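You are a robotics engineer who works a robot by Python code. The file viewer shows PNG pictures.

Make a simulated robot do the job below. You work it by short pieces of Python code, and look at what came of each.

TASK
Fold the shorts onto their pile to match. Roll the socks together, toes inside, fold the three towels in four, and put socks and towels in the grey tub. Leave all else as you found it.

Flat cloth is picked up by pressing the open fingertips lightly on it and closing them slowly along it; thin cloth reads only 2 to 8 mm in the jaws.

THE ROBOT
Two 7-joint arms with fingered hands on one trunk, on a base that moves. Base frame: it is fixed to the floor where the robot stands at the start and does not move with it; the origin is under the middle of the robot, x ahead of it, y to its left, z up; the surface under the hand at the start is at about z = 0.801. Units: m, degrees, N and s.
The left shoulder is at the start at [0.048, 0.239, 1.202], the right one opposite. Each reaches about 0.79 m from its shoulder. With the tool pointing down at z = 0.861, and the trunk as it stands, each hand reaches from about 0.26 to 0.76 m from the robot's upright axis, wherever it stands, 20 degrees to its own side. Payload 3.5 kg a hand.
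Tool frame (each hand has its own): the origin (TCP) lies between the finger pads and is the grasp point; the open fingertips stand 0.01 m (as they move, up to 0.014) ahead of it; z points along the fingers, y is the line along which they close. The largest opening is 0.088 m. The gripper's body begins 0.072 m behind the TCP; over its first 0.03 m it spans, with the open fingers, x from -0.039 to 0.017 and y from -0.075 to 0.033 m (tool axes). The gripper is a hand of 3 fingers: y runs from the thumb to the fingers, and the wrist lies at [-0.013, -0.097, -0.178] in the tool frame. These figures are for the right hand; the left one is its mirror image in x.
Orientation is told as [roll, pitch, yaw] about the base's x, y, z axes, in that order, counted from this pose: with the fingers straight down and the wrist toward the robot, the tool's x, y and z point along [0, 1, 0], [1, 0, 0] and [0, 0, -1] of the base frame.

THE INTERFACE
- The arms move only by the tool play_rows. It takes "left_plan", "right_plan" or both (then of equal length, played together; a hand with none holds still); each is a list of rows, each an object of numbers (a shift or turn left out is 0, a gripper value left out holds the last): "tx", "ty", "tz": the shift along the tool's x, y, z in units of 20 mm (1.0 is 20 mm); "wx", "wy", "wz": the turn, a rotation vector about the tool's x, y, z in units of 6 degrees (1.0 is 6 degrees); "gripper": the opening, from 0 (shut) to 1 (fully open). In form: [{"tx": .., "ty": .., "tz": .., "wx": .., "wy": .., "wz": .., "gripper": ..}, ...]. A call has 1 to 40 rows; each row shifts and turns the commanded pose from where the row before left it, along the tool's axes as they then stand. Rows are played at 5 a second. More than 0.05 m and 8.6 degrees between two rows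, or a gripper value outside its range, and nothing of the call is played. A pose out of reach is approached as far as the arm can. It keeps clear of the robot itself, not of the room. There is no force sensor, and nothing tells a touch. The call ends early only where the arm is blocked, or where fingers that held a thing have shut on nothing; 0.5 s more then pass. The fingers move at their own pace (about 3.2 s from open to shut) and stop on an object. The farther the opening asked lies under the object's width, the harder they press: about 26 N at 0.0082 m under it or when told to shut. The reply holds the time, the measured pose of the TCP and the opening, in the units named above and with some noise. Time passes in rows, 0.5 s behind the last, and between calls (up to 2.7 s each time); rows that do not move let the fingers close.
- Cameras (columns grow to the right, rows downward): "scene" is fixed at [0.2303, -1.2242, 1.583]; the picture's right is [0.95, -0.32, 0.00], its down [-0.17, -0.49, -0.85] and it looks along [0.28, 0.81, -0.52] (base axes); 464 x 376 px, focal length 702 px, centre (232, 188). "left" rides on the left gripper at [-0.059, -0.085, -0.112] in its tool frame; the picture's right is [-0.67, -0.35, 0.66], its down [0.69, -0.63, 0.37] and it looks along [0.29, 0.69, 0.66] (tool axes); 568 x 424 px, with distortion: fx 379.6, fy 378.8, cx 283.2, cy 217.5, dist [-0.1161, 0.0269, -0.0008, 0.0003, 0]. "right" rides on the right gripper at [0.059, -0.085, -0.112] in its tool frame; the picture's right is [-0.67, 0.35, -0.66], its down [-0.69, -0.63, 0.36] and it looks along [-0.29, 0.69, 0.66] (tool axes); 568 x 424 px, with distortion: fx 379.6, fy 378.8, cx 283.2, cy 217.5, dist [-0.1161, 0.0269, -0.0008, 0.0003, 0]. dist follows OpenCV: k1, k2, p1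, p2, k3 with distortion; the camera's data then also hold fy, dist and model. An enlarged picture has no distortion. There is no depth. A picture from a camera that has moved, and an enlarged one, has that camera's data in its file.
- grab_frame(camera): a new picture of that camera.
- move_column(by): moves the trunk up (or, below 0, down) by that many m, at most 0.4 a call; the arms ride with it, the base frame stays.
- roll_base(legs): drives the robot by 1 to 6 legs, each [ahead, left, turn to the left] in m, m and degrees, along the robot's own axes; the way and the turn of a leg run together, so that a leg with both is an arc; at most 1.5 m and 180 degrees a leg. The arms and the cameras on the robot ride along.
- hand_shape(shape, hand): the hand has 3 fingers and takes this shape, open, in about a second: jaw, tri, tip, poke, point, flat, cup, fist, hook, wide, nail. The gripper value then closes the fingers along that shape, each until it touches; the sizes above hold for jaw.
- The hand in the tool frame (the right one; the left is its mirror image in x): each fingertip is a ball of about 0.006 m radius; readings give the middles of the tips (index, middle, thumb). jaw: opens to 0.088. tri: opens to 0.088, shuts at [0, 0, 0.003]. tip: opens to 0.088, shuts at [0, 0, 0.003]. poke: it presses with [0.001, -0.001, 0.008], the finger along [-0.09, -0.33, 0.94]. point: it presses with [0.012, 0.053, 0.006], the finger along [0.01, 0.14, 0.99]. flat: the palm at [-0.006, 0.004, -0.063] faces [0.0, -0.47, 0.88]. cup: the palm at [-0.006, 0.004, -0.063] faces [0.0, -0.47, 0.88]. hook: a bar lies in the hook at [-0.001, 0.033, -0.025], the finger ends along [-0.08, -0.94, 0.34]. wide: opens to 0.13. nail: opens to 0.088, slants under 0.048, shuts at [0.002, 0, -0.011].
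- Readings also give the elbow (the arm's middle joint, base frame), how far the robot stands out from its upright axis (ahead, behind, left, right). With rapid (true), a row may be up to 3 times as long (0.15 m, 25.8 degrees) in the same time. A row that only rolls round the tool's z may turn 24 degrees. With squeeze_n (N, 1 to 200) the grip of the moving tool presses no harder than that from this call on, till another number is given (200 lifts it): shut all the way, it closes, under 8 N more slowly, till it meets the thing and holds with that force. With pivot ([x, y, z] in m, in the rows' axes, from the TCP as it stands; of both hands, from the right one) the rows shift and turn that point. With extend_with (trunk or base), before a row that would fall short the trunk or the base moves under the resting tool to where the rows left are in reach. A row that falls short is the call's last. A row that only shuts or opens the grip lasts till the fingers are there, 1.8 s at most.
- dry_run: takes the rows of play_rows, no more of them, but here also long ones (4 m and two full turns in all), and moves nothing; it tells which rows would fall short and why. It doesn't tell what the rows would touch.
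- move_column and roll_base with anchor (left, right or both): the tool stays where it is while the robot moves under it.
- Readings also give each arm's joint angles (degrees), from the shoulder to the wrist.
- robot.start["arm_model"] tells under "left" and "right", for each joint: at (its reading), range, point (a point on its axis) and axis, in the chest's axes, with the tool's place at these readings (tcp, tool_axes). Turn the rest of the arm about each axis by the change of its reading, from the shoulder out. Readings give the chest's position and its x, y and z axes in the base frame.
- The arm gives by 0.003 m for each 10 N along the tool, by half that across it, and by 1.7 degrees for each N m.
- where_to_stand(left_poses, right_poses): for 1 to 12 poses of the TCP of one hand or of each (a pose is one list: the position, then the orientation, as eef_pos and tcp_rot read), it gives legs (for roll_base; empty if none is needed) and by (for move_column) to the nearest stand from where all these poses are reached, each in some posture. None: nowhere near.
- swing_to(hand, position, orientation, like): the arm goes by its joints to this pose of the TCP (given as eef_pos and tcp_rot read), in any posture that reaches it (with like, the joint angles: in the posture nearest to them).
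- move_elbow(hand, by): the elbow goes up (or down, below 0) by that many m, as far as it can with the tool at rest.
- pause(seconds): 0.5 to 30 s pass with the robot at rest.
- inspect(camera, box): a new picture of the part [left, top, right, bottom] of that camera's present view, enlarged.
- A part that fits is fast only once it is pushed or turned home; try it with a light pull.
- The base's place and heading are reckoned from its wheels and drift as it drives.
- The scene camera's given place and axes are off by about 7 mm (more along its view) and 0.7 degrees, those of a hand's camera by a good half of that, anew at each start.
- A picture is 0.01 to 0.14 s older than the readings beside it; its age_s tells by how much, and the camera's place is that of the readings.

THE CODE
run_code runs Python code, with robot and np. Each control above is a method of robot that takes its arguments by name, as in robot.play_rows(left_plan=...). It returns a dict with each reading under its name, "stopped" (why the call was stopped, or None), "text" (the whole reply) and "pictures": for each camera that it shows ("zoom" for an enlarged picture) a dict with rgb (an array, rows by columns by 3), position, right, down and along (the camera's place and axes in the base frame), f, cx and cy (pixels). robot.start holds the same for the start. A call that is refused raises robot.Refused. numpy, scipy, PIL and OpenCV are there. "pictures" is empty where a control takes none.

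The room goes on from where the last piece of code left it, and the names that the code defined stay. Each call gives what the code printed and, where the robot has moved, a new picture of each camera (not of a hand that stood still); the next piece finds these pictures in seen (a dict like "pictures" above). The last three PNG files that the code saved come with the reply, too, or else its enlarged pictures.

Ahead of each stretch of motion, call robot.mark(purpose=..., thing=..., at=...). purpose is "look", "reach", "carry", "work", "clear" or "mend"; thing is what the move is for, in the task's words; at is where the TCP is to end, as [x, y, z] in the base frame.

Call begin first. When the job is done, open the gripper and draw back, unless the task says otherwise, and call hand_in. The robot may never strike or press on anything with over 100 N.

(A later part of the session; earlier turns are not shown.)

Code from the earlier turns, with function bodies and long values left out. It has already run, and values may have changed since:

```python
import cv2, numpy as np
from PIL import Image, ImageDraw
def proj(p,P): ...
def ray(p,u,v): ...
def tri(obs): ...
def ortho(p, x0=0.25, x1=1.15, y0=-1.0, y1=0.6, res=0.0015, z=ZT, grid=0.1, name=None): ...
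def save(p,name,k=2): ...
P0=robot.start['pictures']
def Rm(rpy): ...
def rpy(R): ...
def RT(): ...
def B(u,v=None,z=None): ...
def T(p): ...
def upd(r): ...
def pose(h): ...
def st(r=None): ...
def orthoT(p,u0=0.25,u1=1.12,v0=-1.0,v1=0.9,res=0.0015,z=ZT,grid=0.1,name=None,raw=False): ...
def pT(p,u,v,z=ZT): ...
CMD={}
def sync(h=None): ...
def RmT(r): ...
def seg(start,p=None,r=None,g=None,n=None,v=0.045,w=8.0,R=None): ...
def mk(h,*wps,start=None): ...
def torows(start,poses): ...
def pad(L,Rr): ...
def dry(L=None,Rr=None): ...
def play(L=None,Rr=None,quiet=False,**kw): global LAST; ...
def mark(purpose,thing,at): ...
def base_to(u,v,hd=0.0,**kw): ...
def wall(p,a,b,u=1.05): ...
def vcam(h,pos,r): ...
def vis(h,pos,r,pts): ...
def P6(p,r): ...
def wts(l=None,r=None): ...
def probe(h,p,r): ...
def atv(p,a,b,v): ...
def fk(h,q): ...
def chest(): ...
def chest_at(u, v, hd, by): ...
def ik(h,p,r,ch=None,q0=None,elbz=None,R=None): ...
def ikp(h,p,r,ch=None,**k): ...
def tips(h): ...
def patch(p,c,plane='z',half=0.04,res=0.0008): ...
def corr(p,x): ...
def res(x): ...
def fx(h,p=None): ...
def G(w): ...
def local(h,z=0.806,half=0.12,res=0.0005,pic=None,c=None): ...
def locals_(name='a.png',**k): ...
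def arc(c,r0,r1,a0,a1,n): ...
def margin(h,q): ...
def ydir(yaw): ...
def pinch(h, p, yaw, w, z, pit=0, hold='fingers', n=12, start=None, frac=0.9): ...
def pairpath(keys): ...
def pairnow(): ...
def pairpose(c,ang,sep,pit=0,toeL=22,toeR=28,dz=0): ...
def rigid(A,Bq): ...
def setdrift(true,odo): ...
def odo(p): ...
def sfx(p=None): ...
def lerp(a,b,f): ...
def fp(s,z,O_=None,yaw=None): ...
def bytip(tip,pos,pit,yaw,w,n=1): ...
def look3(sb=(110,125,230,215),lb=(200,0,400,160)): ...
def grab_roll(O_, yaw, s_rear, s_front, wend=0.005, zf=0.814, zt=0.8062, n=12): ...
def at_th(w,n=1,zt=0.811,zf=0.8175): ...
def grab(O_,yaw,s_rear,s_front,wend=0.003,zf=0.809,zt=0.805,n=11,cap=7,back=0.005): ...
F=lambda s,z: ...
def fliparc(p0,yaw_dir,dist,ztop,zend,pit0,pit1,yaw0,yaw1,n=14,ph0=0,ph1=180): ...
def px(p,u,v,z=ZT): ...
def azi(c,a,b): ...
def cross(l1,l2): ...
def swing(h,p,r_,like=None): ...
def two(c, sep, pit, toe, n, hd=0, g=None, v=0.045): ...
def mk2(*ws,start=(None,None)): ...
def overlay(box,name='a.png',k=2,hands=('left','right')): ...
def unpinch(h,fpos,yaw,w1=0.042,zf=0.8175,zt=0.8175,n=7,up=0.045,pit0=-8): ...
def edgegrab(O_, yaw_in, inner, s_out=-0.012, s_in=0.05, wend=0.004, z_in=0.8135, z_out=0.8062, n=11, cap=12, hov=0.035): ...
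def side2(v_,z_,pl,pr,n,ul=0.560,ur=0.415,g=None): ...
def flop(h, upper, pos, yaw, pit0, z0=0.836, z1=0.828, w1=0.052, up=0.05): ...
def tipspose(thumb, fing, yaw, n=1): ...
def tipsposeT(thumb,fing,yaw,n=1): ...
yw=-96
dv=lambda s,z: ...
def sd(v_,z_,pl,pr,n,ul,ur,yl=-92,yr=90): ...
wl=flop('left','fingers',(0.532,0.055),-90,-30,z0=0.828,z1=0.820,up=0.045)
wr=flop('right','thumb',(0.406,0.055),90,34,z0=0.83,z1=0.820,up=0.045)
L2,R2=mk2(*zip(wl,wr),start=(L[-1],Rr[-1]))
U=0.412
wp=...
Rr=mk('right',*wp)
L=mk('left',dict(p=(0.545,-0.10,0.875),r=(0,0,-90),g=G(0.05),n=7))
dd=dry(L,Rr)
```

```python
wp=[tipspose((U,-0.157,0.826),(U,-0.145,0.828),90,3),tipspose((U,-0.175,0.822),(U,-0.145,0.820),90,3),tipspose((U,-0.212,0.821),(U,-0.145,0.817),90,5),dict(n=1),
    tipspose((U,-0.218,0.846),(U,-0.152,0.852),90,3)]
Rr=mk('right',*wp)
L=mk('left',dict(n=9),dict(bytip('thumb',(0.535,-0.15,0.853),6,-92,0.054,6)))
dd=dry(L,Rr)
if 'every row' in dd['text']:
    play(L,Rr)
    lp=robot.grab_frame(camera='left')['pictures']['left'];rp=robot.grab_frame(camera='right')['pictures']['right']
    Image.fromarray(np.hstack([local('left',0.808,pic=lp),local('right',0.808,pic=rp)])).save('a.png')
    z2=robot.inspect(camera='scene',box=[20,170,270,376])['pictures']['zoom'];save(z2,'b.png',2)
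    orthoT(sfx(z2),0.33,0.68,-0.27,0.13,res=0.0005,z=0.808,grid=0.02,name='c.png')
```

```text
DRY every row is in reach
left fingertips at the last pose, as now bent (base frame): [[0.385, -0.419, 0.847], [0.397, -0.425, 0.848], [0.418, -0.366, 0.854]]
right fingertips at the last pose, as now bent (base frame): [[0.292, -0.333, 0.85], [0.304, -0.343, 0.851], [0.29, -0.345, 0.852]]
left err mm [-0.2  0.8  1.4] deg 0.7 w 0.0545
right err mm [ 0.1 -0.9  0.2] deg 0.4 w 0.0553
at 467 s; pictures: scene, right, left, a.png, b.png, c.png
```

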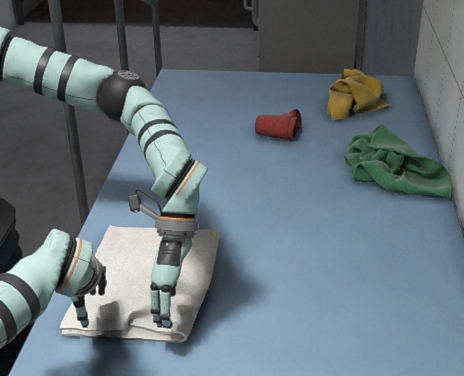

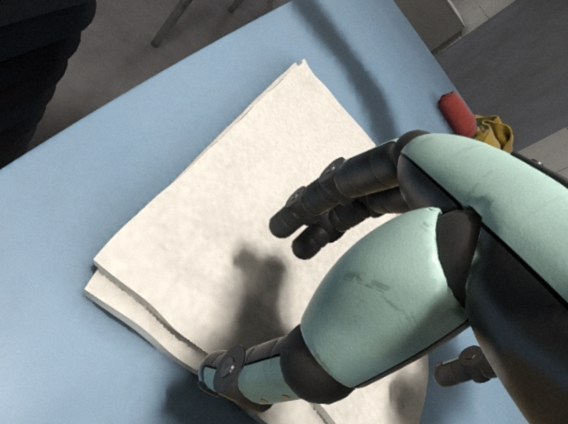

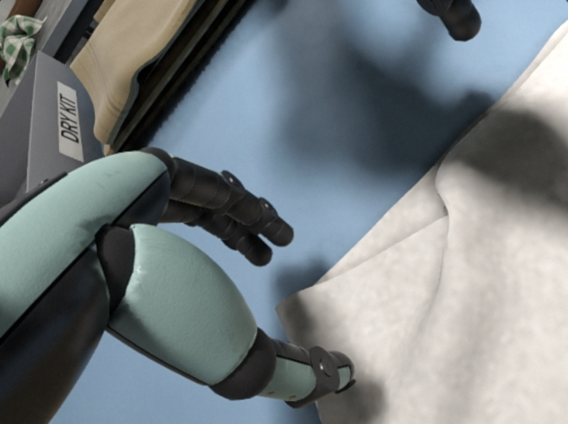

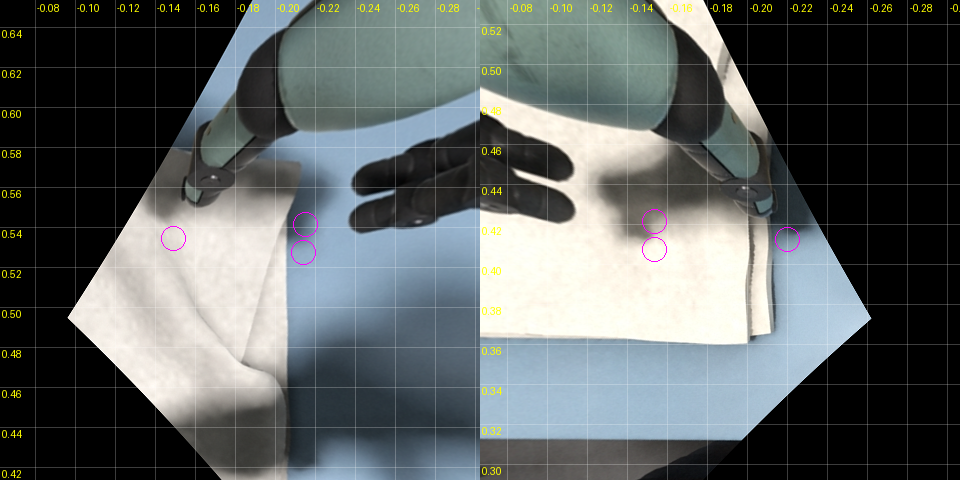

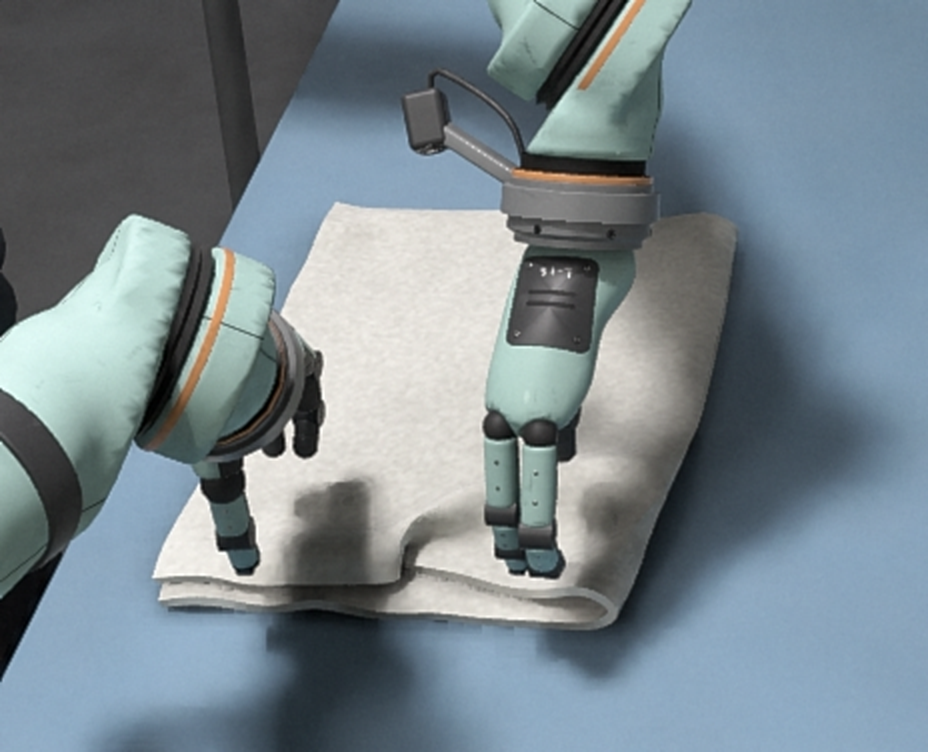

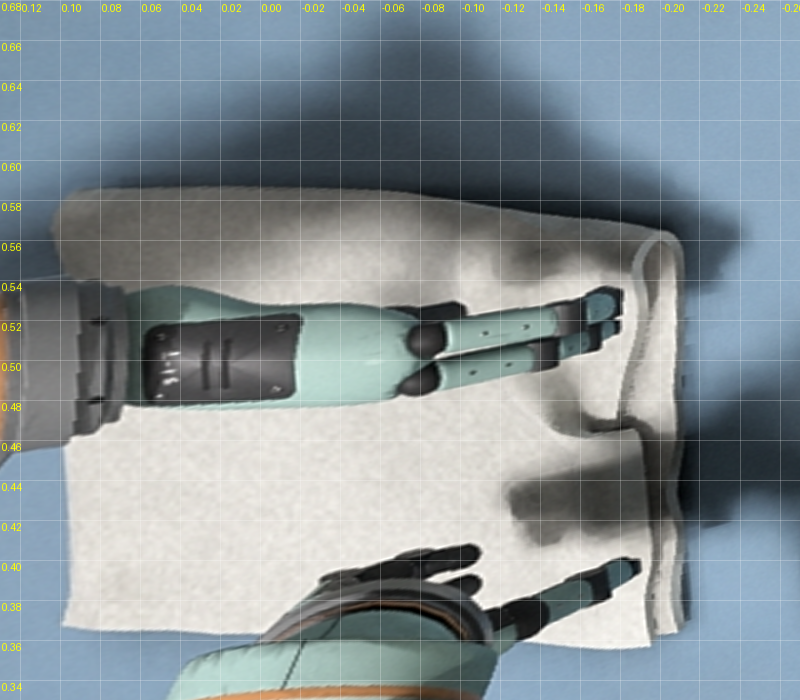

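```python
gr=edgegrab((0.400,-0.209),90,'fingers',s_out=-0.013,s_in=0.054,z_in=0.8125)
Rr=mk('right',dict(gr[0],n=2),gr[1])
wl=[dict(p=(0.518,-0.178,0.848),r=(0,0,-92),g=G(0.006),n=6),dict(p=(0.518,-0.178,0.8185),n=3),dict(p=(0.546,-0.179,0.8185),n=6),dict(n=1),dict(p=(0.546,-0.179,0.85),g=G(0.02),n=3),dict(bytip('thumb',(0.542,-0.156,0.853),6,-92,0.054,4))]
L=mk('left',*wl);dd=dry(L,Rr)
if 'every row' in dd['text']:
    mark('mend','white towel: pleat',wl[2]['p'])
    play(L,Rr)
    lp=robot.grab_frame(camera='left')['pictures']['left'];rp=robot.grab_frame(camera='right')['pictures']['right']
    Image.fromarray(np.hstack([local('left',0.808,pic=lp),local('right',0.808,pic=rp)])).save('a.png')
    z2=robot.inspect(camera='scene',box=[20,170,270,376])['pictures']['zoom'];save(z2,'b.png',2)
```

```text
DRY every row is in reach
left fingertips at the last pose, as now bent (base frame): [[0.388, -0.428, 0.847], [0.4, -0.436, 0.848], [0.422, -0.373, 0.854]]
right fingertips at the last pose, as now bent (base frame): [[0.29, -0.311, 0.813], [0.302, -0.317, 0.813], [0.265, -0.373, 0.806]]
left err mm [-0.1  1.3  1.7] deg 0.5 w 0.0524
right err mm [-0.1 -0.2  2.8] deg 0.3 w 0.0549
at 472 s; pictures: scene, right, left, a.png, b.png
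```

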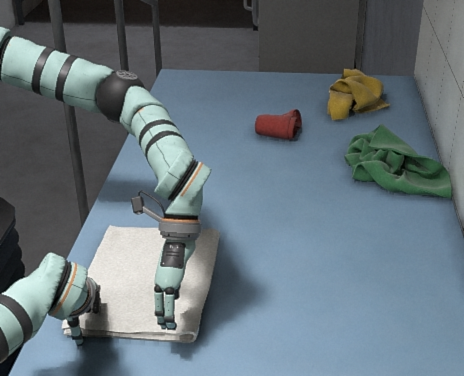

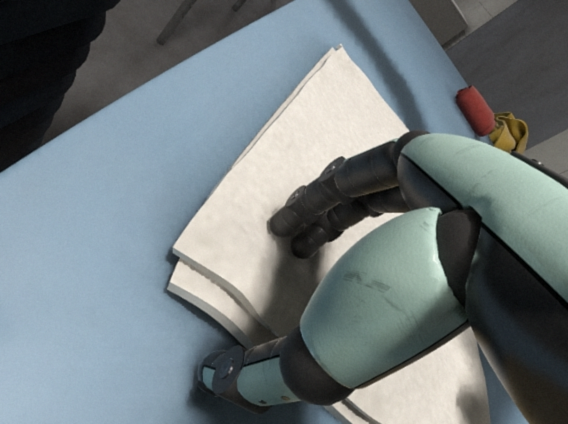

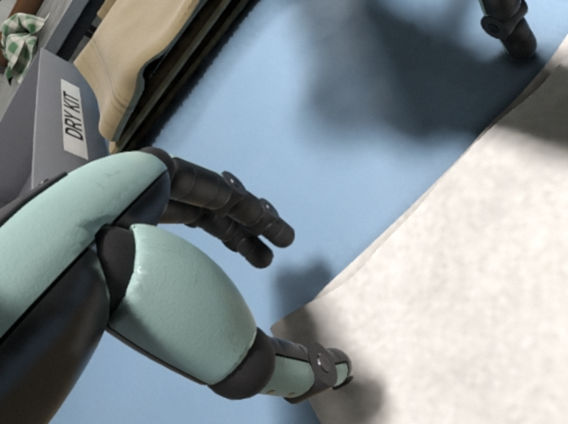

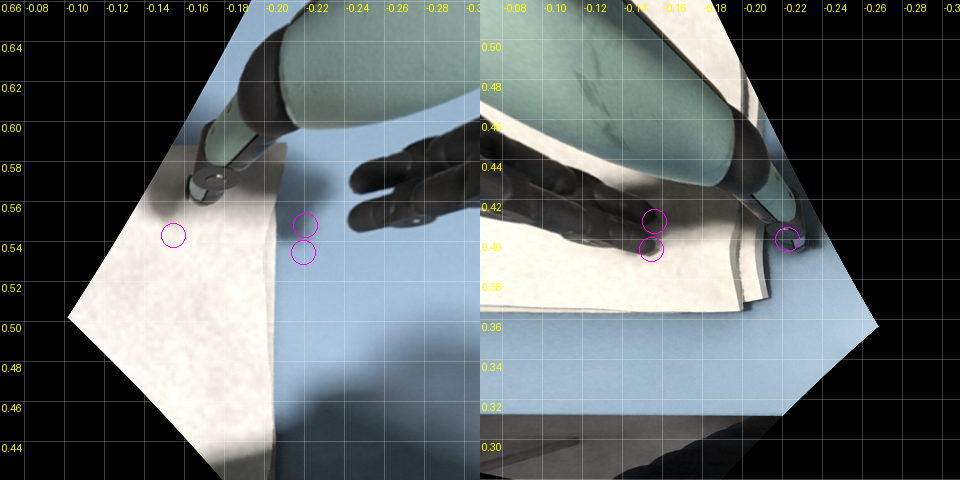

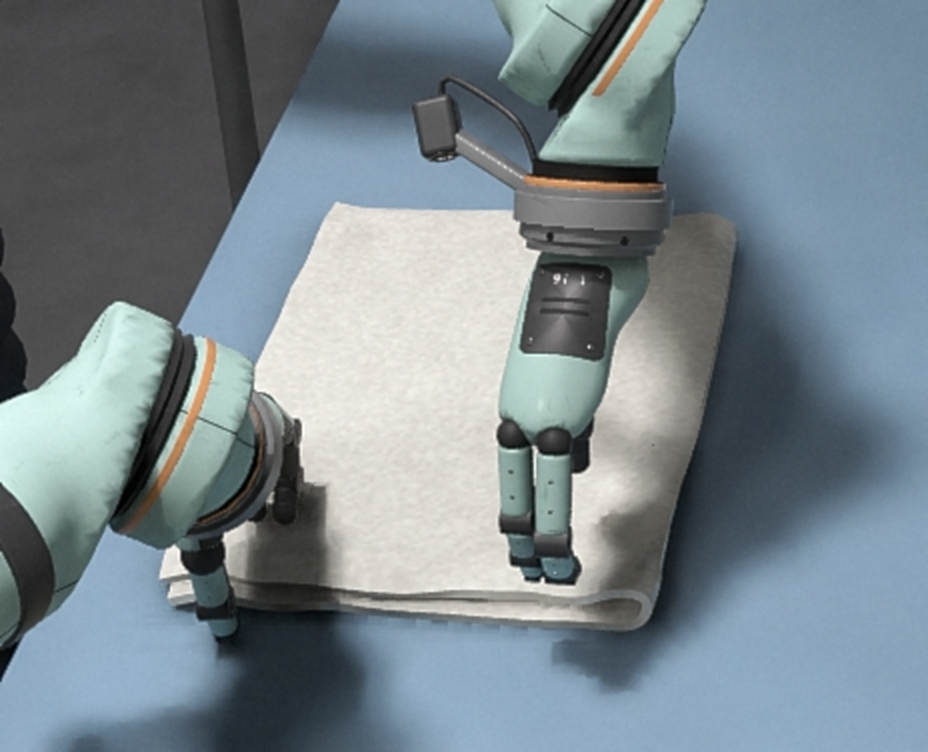

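```python
gl=edgegrab((0.545,-0.206),90,'thumb',s_out=-0.013,s_in=0.052,z_in=0.8125)
L,Rr=mk2((dict(gl[1],n=4),dict(n=4)),*zip(gl[2:],gr[2:]))
pl,pr=T(L[-1][0]),T(Rr[-1][0]);print(pl,pr)
a,b=sd(-0.172,0.83,12,-12,2,0.545,0.40,-90);a['g']=b['g']=G(0.001)
L2,R2=mk2((a,b),sd(-0.23,0.86,16,-14,3,0.55,0.407,-90),sd(-0.285,0.875,14,-12,3,0.555,0.414,-90),start=(L[-1],Rr[-1]))
dd=dry(L+L2,Rr+R2)
if 'every row' in dd['text']:
    mark('work','white towel: second fold',np.array([0.414,-0.06,0.835]))
    play(L+L2,Rr+R2)
    z2=robot.inspect(camera='scene',box=[0,200,250,376])['pictures']['zoom'];save(z2,'b.png',2)
    orthoT(sfx(z2),0.33,0.68,-0.3,0.1,res=0.0005,z=0.81,grid=0.02,name='c.png')
```

```text
[ 0.545      -0.16614703  0.81228444] [ 0.4        -0.16715801  0.81228444]
DRY left hand would fall short: row 25 (row 25: the arm would meet the robot's body; short by 0.011 m and 0.0 degrees; the last pose is in reach with the trunk moved by -0.15 m; with extend_with the robot looks for a place from which the rows are in reach)
left fingertips at the last pose, as now bent (base frame): [[0.361, -0.52, 0.866], [0.374, -0.526, 0.867], [0.394, -0.466, 0.882]]
right fingertips at the last pose, as now bent (base frame): [[0.261, -0.403, 0.879], [0.273, -0.41, 0.879], [0.237, -0.465, 0.865]]
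at 472 s; pictures: scene
```

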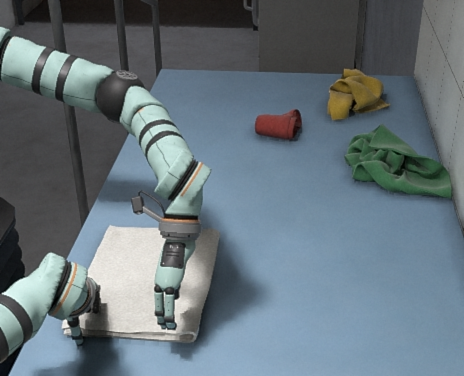

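```python
L2,R2=mk2((a,b),sd(-0.20,0.855,10,-14,3,0.548,0.404,-90),start=(L[-1],Rr[-1]))
dd=dry(L+L2,Rr+R2)
if 'every row' in dd['text']:
    mark('work','white towel: second fold',np.array([0.414,-0.17,0.835]))
    play(L+L2,Rr+R2)
    z2=robot.inspect(camera='scene',box=[0,200,250,376])['pictures']['zoom'];save(z2,'b.png',2)
```

```text
DRY every row is in reach
left fingertips at the last pose, as now bent (base frame): [[0.391, -0.441, 0.847], [0.404, -0.447, 0.848], [0.424, -0.386, 0.859]]
right fingertips at the last pose, as now bent (base frame): [[0.288, -0.322, 0.861], [0.301, -0.329, 0.86], [0.264, -0.384, 0.844]]
left err mm [-0.1  1.1  1.3] deg 0.2 w 0.0063
right err mm [-0.2 -0.6  0.7] deg 0.2 w 0.0099
at 477 s; pictures: scene, right, left, b.png
```

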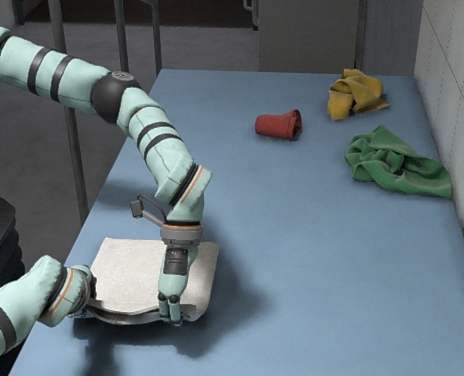

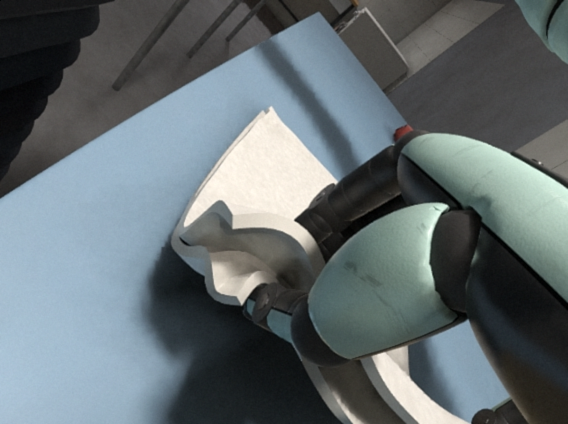

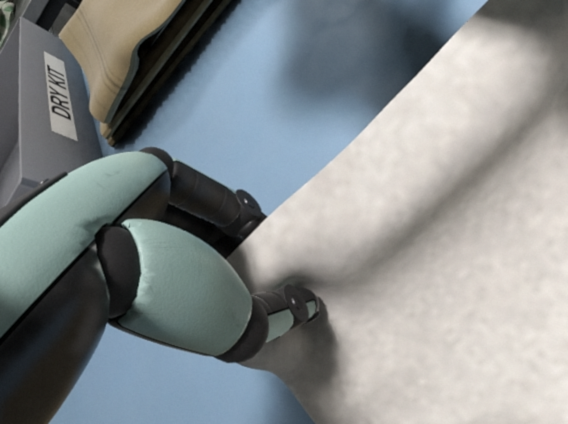

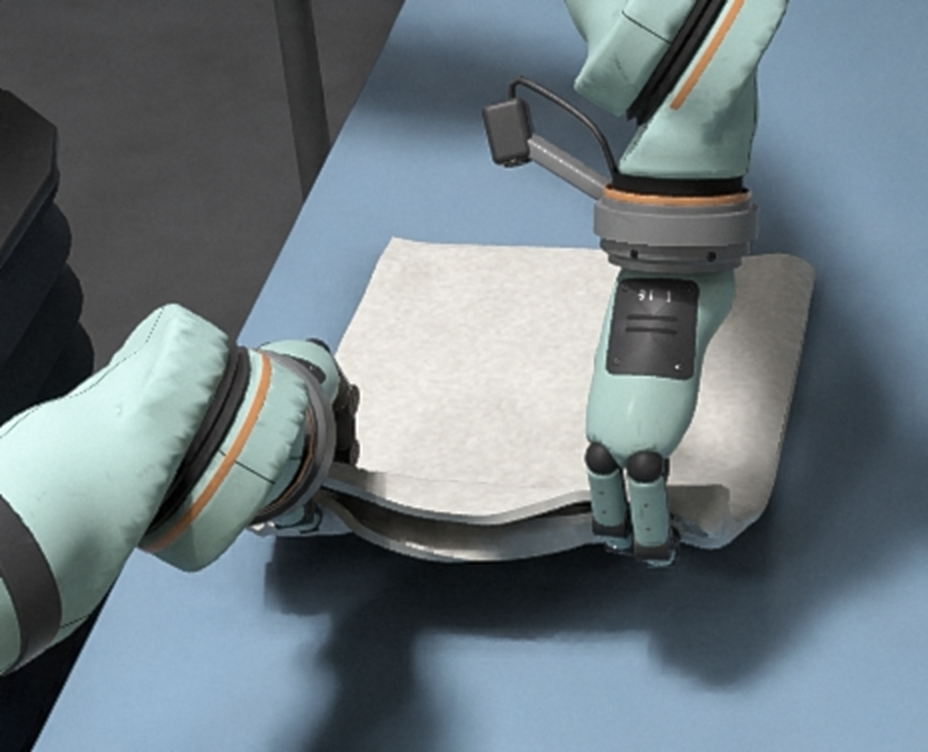

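```python
r=base_to(0.034,-0.255,-0.2)
pl,pr=T(CMD['left'][0]),T(CMD['right'][0]);print(pl,pr)
z2=robot.inspect(camera='scene',box=[0,220,250,376])['pictures']['zoom'];save(z2,'b.png',2)
orthoT(sfx(z2),0.33,0.68,-0.3,0.0,res=0.0005,z=0.81,grid=0.02,name='c.png')
rp=robot.grab_frame(camera='right')['pictures']['right'];orthoT(fx('right',rp),0.33,0.68,-0.3,0.0,res=0.0005,z=0.81,grid=0.02,name='a.png')
```

```text
[ 0.54787377 -0.36399249  0.8568    ] [ 0.40369191 -0.36506927  0.8559    ]
at 479 s; pictures: scene, right, left, b.png, c.png, a.png
```

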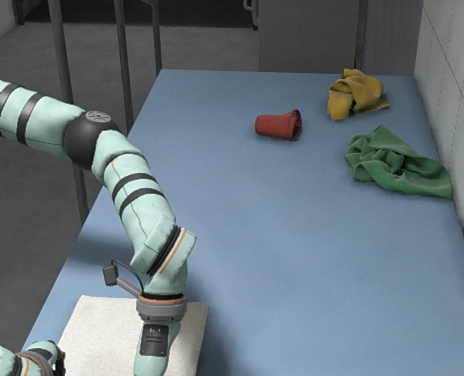

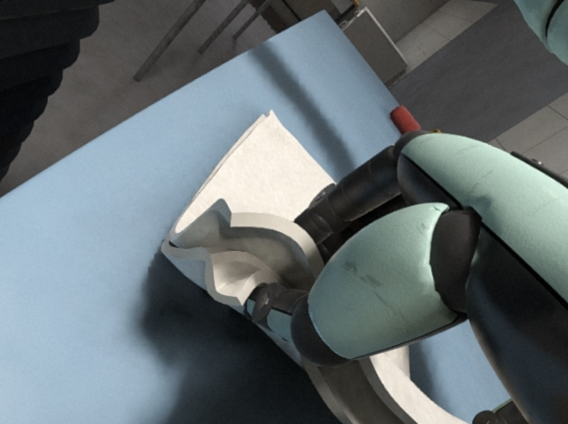

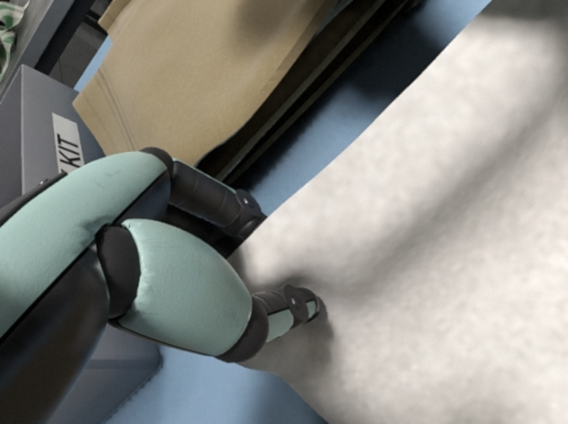

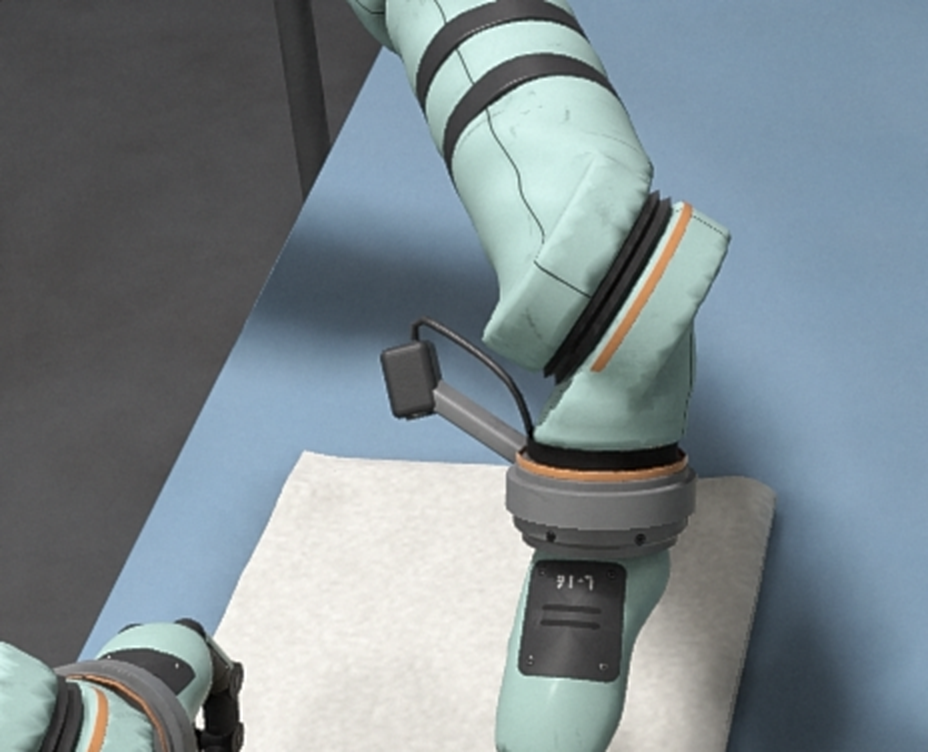

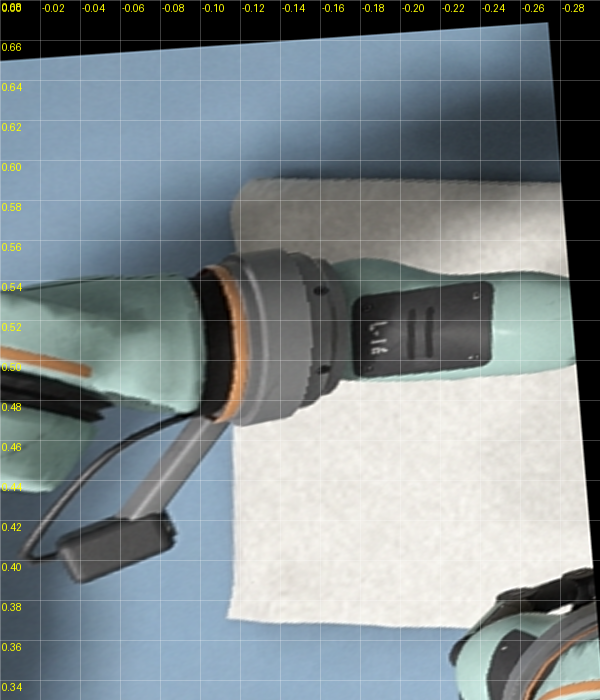

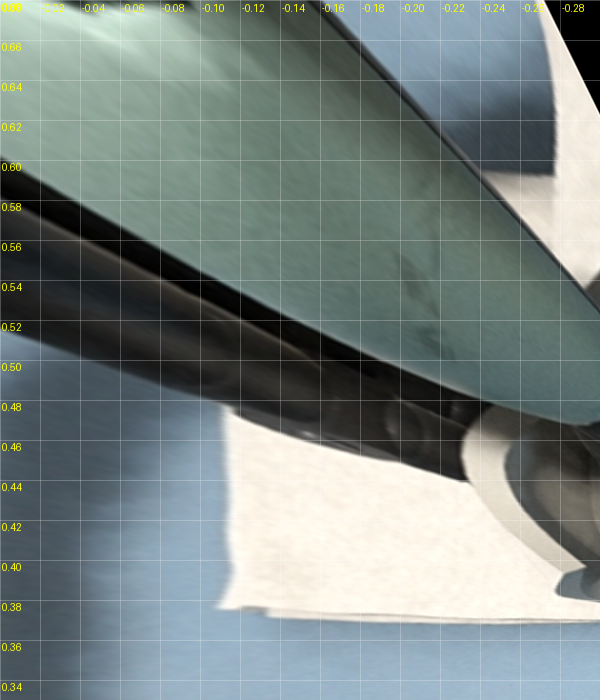

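```python
L,Rr=mk2(sd(-0.335,0.89,2,-4,3,0.548,0.404,-90),sd(-0.285,0.912,-8,8,3,0.549,0.405,-90),sd(-0.23,0.905,-20,22,3,0.55,0.406,-90),sd(-0.188,0.875,-32,34,3,0.551,0.407,-90),sd(-0.170,0.848,-38,42,2,0.551,0.407,-90))
dd=dry(L,Rr)
if 'every row' in dd['text']:
    play(L,Rr)
    z2=robot.inspect(camera='scene',box=[0,220,250,376])['pictures']['zoom'];save(z2,'b.png',2)
    lp=robot.grab_frame(camera='left')['pictures']['left'];rp=robot.grab_frame(camera='right')['pictures']['right']
    Image.fromarray(np.hstack([local('left',0.81,pic=lp),local('right',0.81,pic=rp)])).save('a.png')
```

```text
DRY every row is in reach
left fingertips at the last pose, as now bent (base frame): [[0.414, -0.396, 0.851], [0.429, -0.401, 0.851], [0.425, -0.387, 0.844]]
right fingertips at the last pose, as now bent (base frame): [[0.295, -0.323, 0.838], [0.306, -0.327, 0.838], [0.293, -0.333, 0.851]]
left err mm [-0.3  0.3  0.1] deg 0.1 w 0.0059
right err mm [-0.6  0.7 -0.5] deg 0.2 w 0.0063
at 483 s; pictures: scene, right, left, b.png, a.png
```

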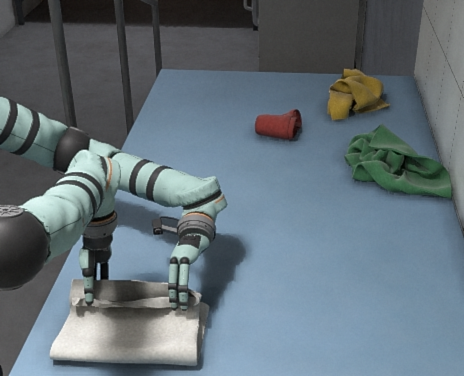

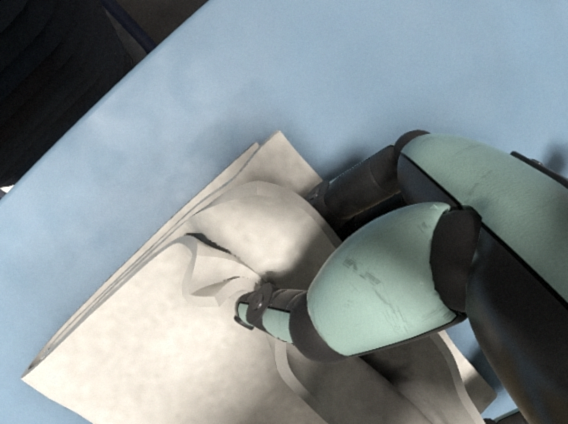

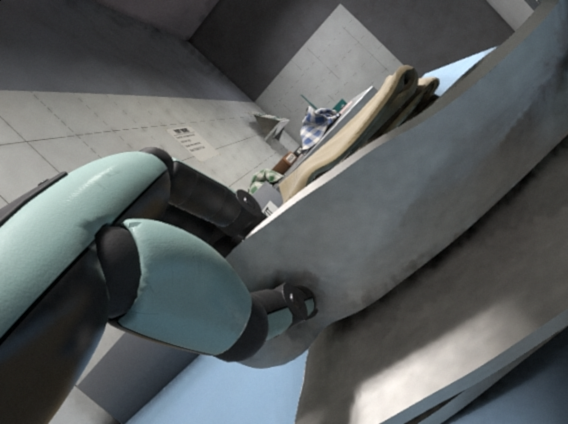

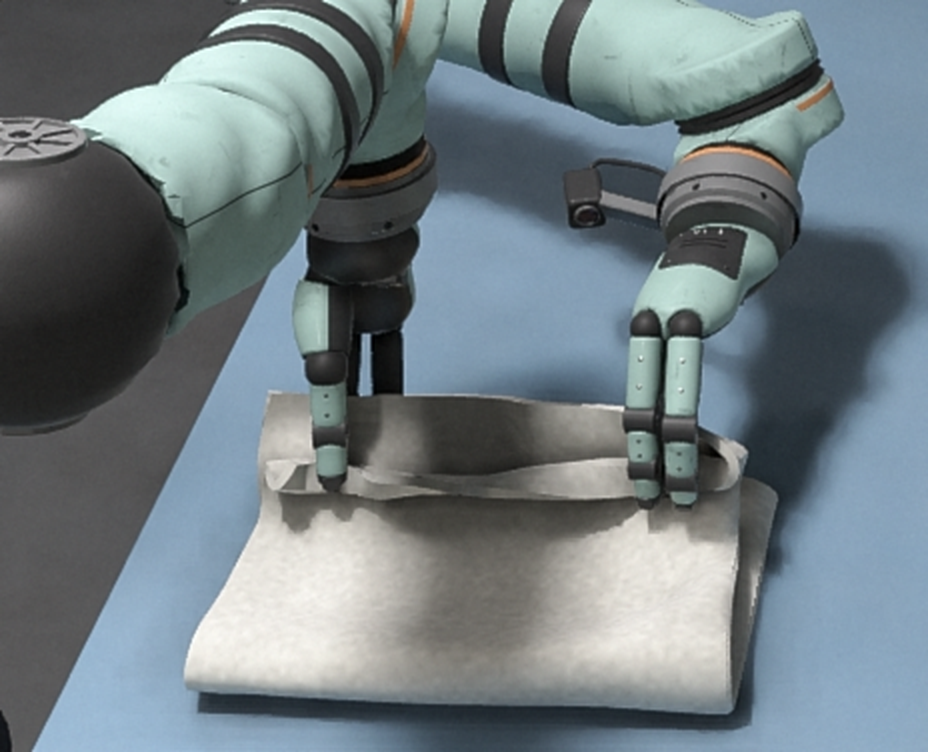

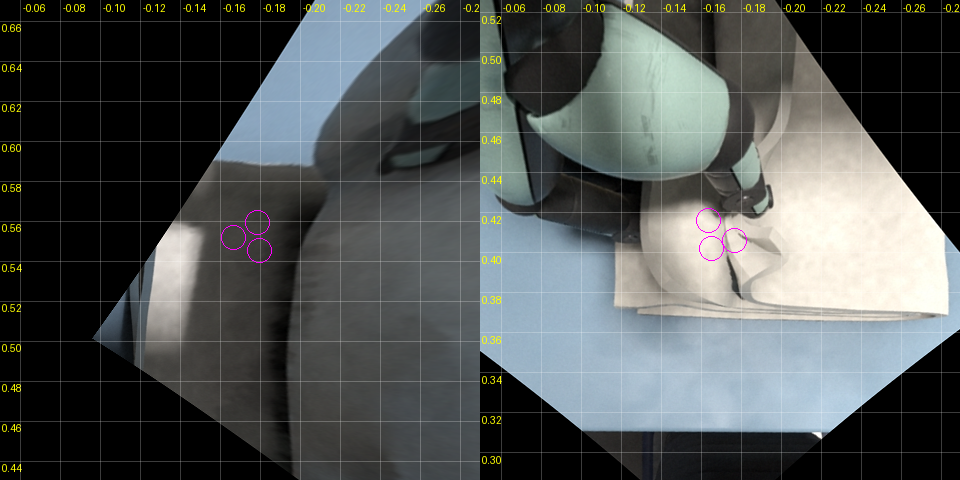

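```python
def flop2(upper,pos,yaw,pit0,fwd,z0=0.84,z1=0.831,w1=0.052,up=0.045,sw=0.025):
    p=np.array([pos[0],pos[1],0.]);s=np.sign(pit0);f=ydir(fwd)
    o=[bytip(upper,p+[0,0,z0+0.002],pit0,yaw,0.002,2),bytip(upper,p+[0,0,z0+0.002],pit0*0.75,yaw,0.016,2),
       bytip(upper,p+f*sw*0.2+[0,0,z0],pit0*0.35,yaw,0.036,3),bytip(upper,p+f*sw*0.6+[0,0,(z0+z1)/2],s*3,yaw,w1,3),bytip(upper,p+f*sw+[0,0,z1],0,yaw,w1,2),
       bytip(upper,p+f*sw+[0,0,z1+up],0,yaw,w1,3)]
    o[0]['g']=G(0.001);return o
L,Rr=mk2(*zip(flop2('fingers',(0.551,-0.176),-90,-38,90),flop2('thumb',(0.406,-0.176),90,42,90)));dd=dry(L,Rr)
if 'every row' in dd['text']:
    play(L,Rr)
    z2=robot.inspect(camera='scene',box=[0,220,250,376])['pictures']['zoom'];save(z2,'b.png',2)
    lp=robot.grab_frame(camera='left')['pictures']['left'];rp=robot.grab_frame(camera='right')['pictures']['right']
    Image.fromarray(np.hstack([local('left',0.815,pic=lp),local('right',0.815,pic=rp)])).save('a.png')
```

```text
DRY every row is in reach
left fingertips at the last pose, as now bent (base frame): [[0.436, -0.35, 0.876], [0.45, -0.356, 0.876], [0.448, -0.34, 0.878]]
right fingertips at the last pose, as now bent (base frame): [[0.314, -0.273, 0.876], [0.328, -0.28, 0.877], [0.312, -0.29, 0.876]]
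left err mm [-0.5  1.  -0.1] deg 0.3 w 0.0509
right err mm [-0.2 -0.4 -0.4] deg 0.2 w 0.0524
at 487 s; pictures: scene, right, left, b.png, a.png
```

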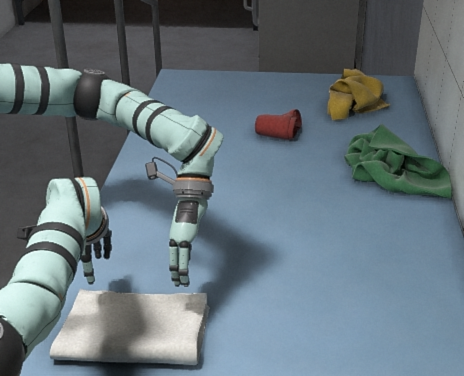

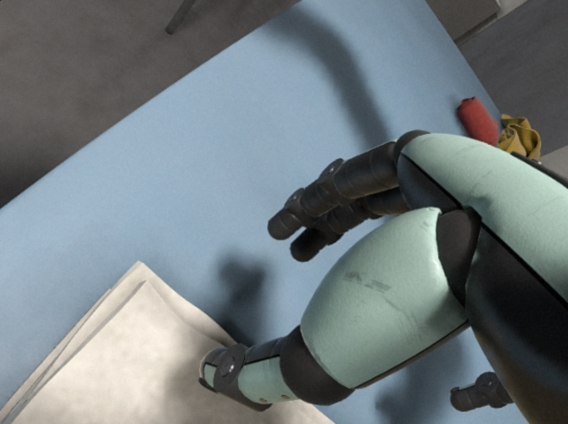

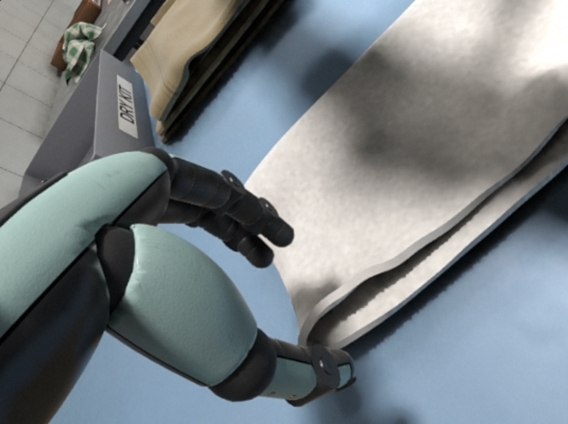

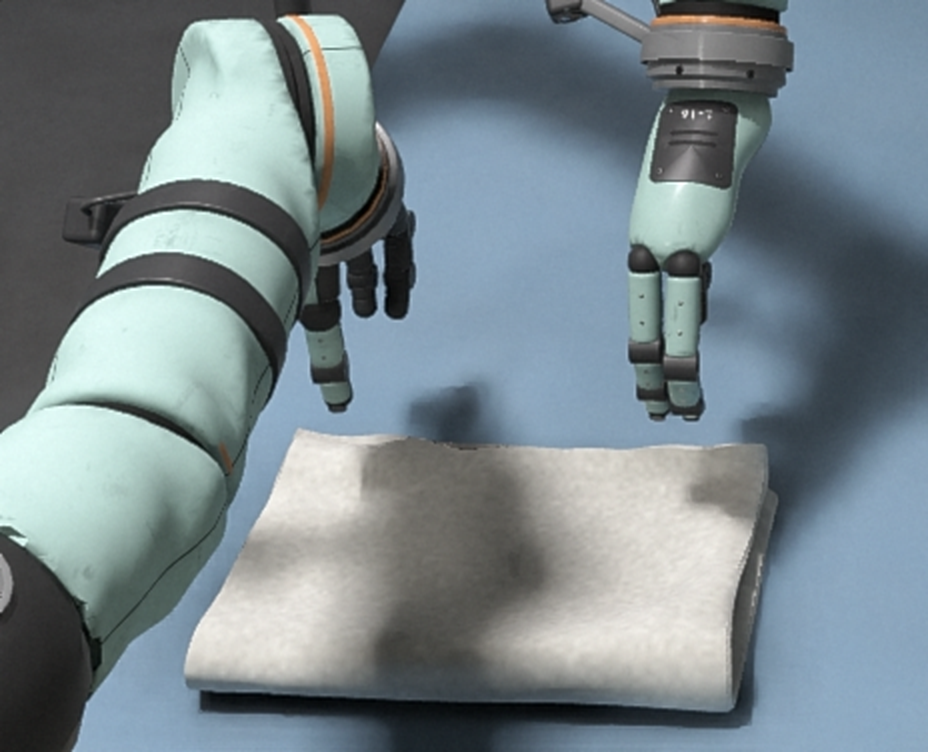

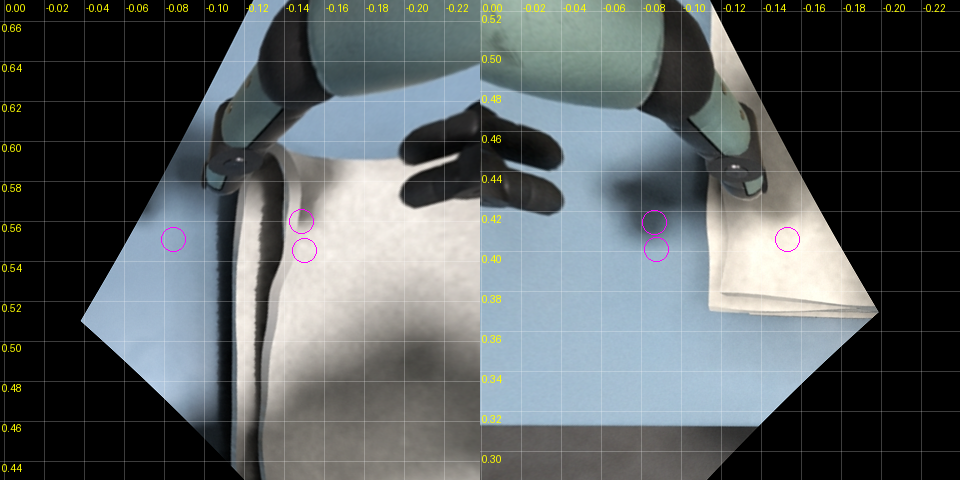

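```python
za=robot.inspect(camera='scene',box=[340,120,410,185])['pictures']['zoom'];save(za,'a.png',2)
zb=robot.inspect(camera='scene',box=[385,140,460,205])['pictures']['zoom'];save(zb,'b.png',2)
ZG=robot.inspect(camera='scene',box=[338,112,458,210])['pictures']['zoom'];c=sfx(ZG)
for q_ in [(238,265),(338,90),(620,345),(800,400),(850,460),(872,660),(115,510),(55,335)]:
    print(q_,[pT(c,q_[0]/2,q_[1]/2,z_)[:2] for z_ in (0.806,0.83,0.86)])
save(P0['right'],'c.png',1.5)
```

```text
(238, 265) [array([0.8962, 0.4702]), array([0.8907, 0.4245]), array([0.8838, 0.3674])]
(338, 90) [array([0.9373, 0.5947]), array([0.9306, 0.5451]), array([0.9221, 0.4832])]
(620, 345) [array([1.0054, 0.4274]), array([0.9966, 0.383 ]), array([0.9855, 0.3275])]
(800, 400) [array([1.0532, 0.3975]), array([1.0429, 0.3541]), array([1.03  , 0.2997])]
(850, 460) [array([1.0618, 0.3631]), array([1.0512, 0.3207]), array([1.0379, 0.2677])]
(872, 660) [array([1.0494, 0.2541]), array([1.0392, 0.2151]), array([1.0265, 0.1663])]
(115, 510) [array([0.8508, 0.319 ]), array([0.8467, 0.2779]), array([0.8416, 0.2266])]
(55, 335) [array([0.8385, 0.4213]), array([0.8348, 0.3771]), array([0.8302, 0.3218])]
at 487 s; pictures: a.png, b.png, c.png
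```

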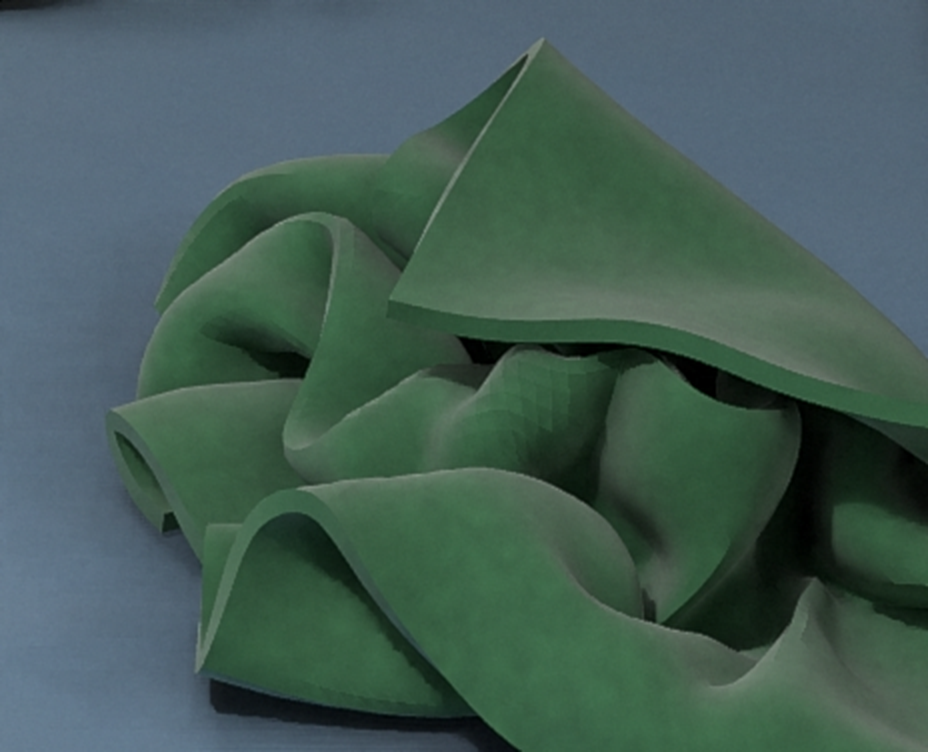

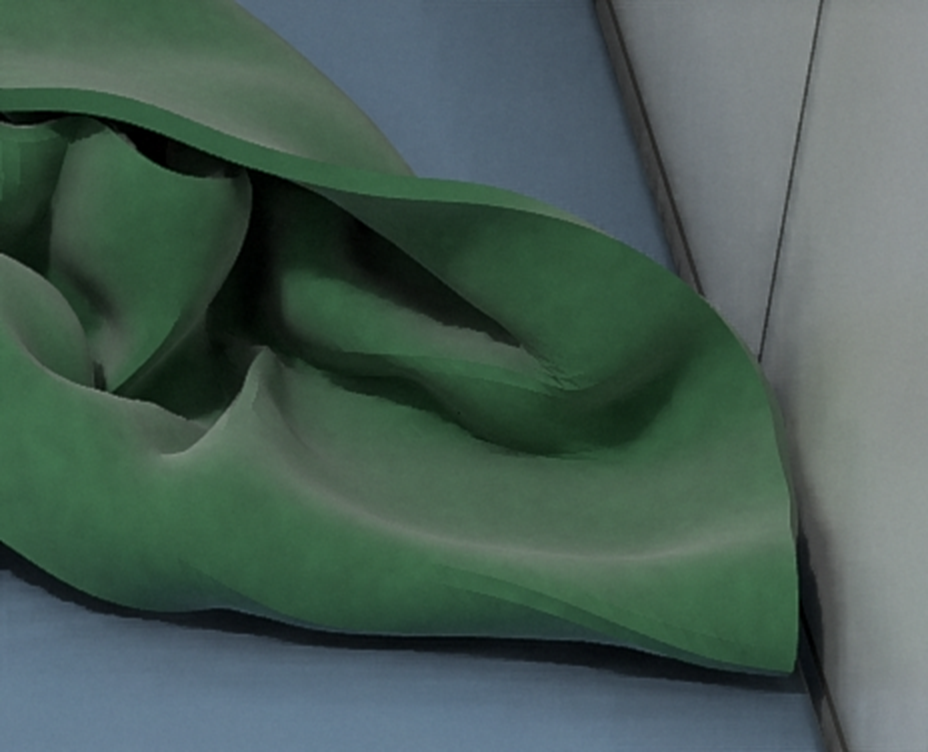

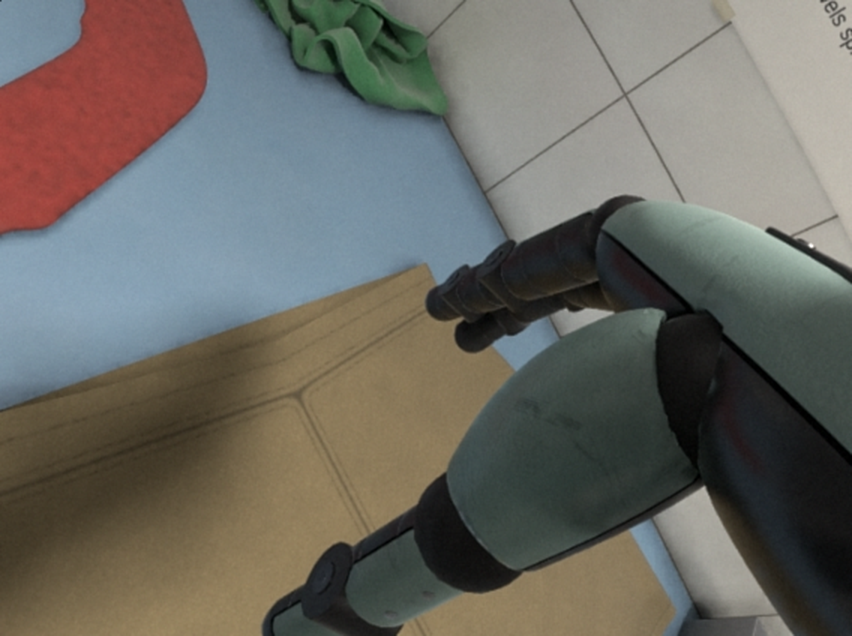

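```python
ch=chest_at(0.09,0.33,25,-0.06)
ikp('right',(0.895,0.385,0.858),(0,-35,45),ch,q0=[70,30,-40,50,90,-60,0])
ikp('right',(0.895,0.385,0.858),(0,-15,45),ch,q0=[70,30,-40,50,90,-60,0])
mark('reach','green towel',np.array([0.85,0.34,0.90]))
r=base_to(0.09,0.33,25)
Rr=mk('right',dict(p=(0.58,0.45,0.93),r=(0,-12,80),g=G(0.05),n=5),dict(p=(0.80,0.31,0.915),r=(0,-25,45),n=6))
L=mk('left',dict(p=(0.52,0.66,0.95),r=(0,-10,-55),g=G(0.05),n=5),dict(p=(0.60,0.56,1.0),r=(0,-15,-35),n=6))
dd=dry(L,Rr)
if 'every row' in dd['text']:
    play(L,Rr)
st()
```

```text
right (0.895, 0.385, 0.858) (0, -35, 45) err 0.0 0.0 q [ 53.  37. -20.  51.  91. -26. -36.] elbow [0.519 0.123 0.975]
right (0.895, 0.385, 0.858) (0, -15, 45) err 0.0 0.0 q [ 67.  39. -35.  40.  87. -44. -12.] elbow [0.548 0.152 1.033]
DRY every row is in reach
left fingertips at the last pose, as now bent (base frame): [[0.794, 0.218, 1.005], [0.806, 0.225, 1.005], [0.767, 0.275, 0.988]]
right fingertips at the last pose, as now bent (base frame): [[0.883, -0.049, 0.925], [0.887, -0.062, 0.926], [0.828, -0.073, 0.899]]
left err mm [ 0.4 -0.1  0. ] deg 0.4 w 0.0503
right err mm [-0.6  0.9  0.2] deg 0.2 w 0.0505
left T [0.6004 0.5599 1.    ] rpyT [  0.2 -14.8 -35.3] w 0.0503 j [77.0, 42.8, -53.9, 95.4, 91.5, -58.3, 19.8] elbT [0.25 0.8  1.09]
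right T [0.7994 0.3109 0.9152] rpyT [  0.  -25.   45.2] w 0.0505 j [44.3, 71.9, -41.5, 93.5, 65.0, -26.8, 28.3] elbT [ 0.5  -0.02  1.07]
base T [0.094 0.331] 26.1 trunk [-0.218, 0.236] chestT [0.11  0.339 1.143] out [0.67, 0.25, 0.42, 0.57] t 493.7
at 494 s; pictures: scene, right, left
```

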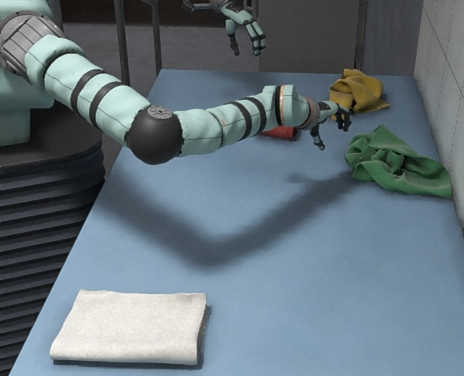

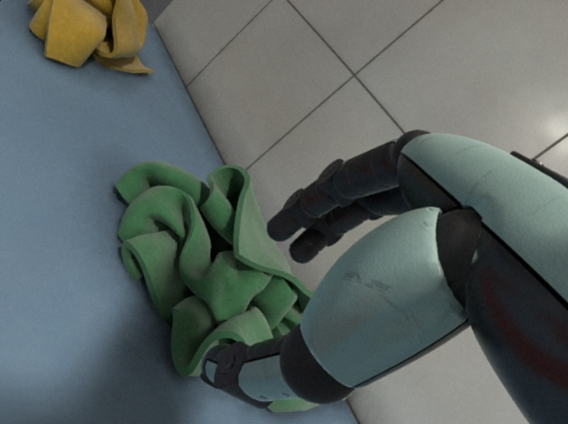

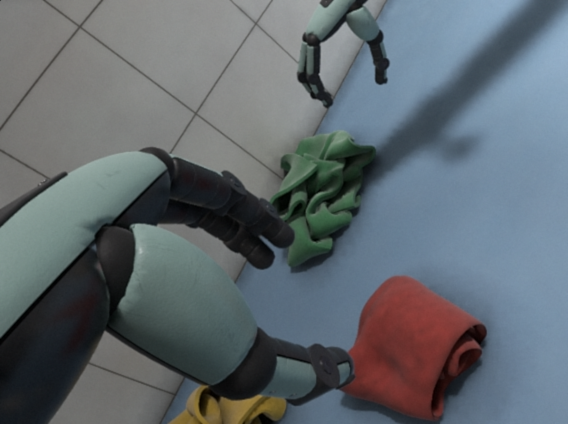

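```python
zr=robot.inspect(camera='right',box=[100,140,340,390])['pictures']['zoom'];save(zr,'a.png',2)
zl=robot.inspect(camera='left',box=[250,115,400,280])['pictures']['zoom'];save(zl,'b.png',2)
zy=robot.inspect(camera='right',box=[10,0,170,90])['pictures']['zoom'];save(zy,'c.png',1.6)
```

```text
at 494 s; pictures: a.png, b.png, c.png
```

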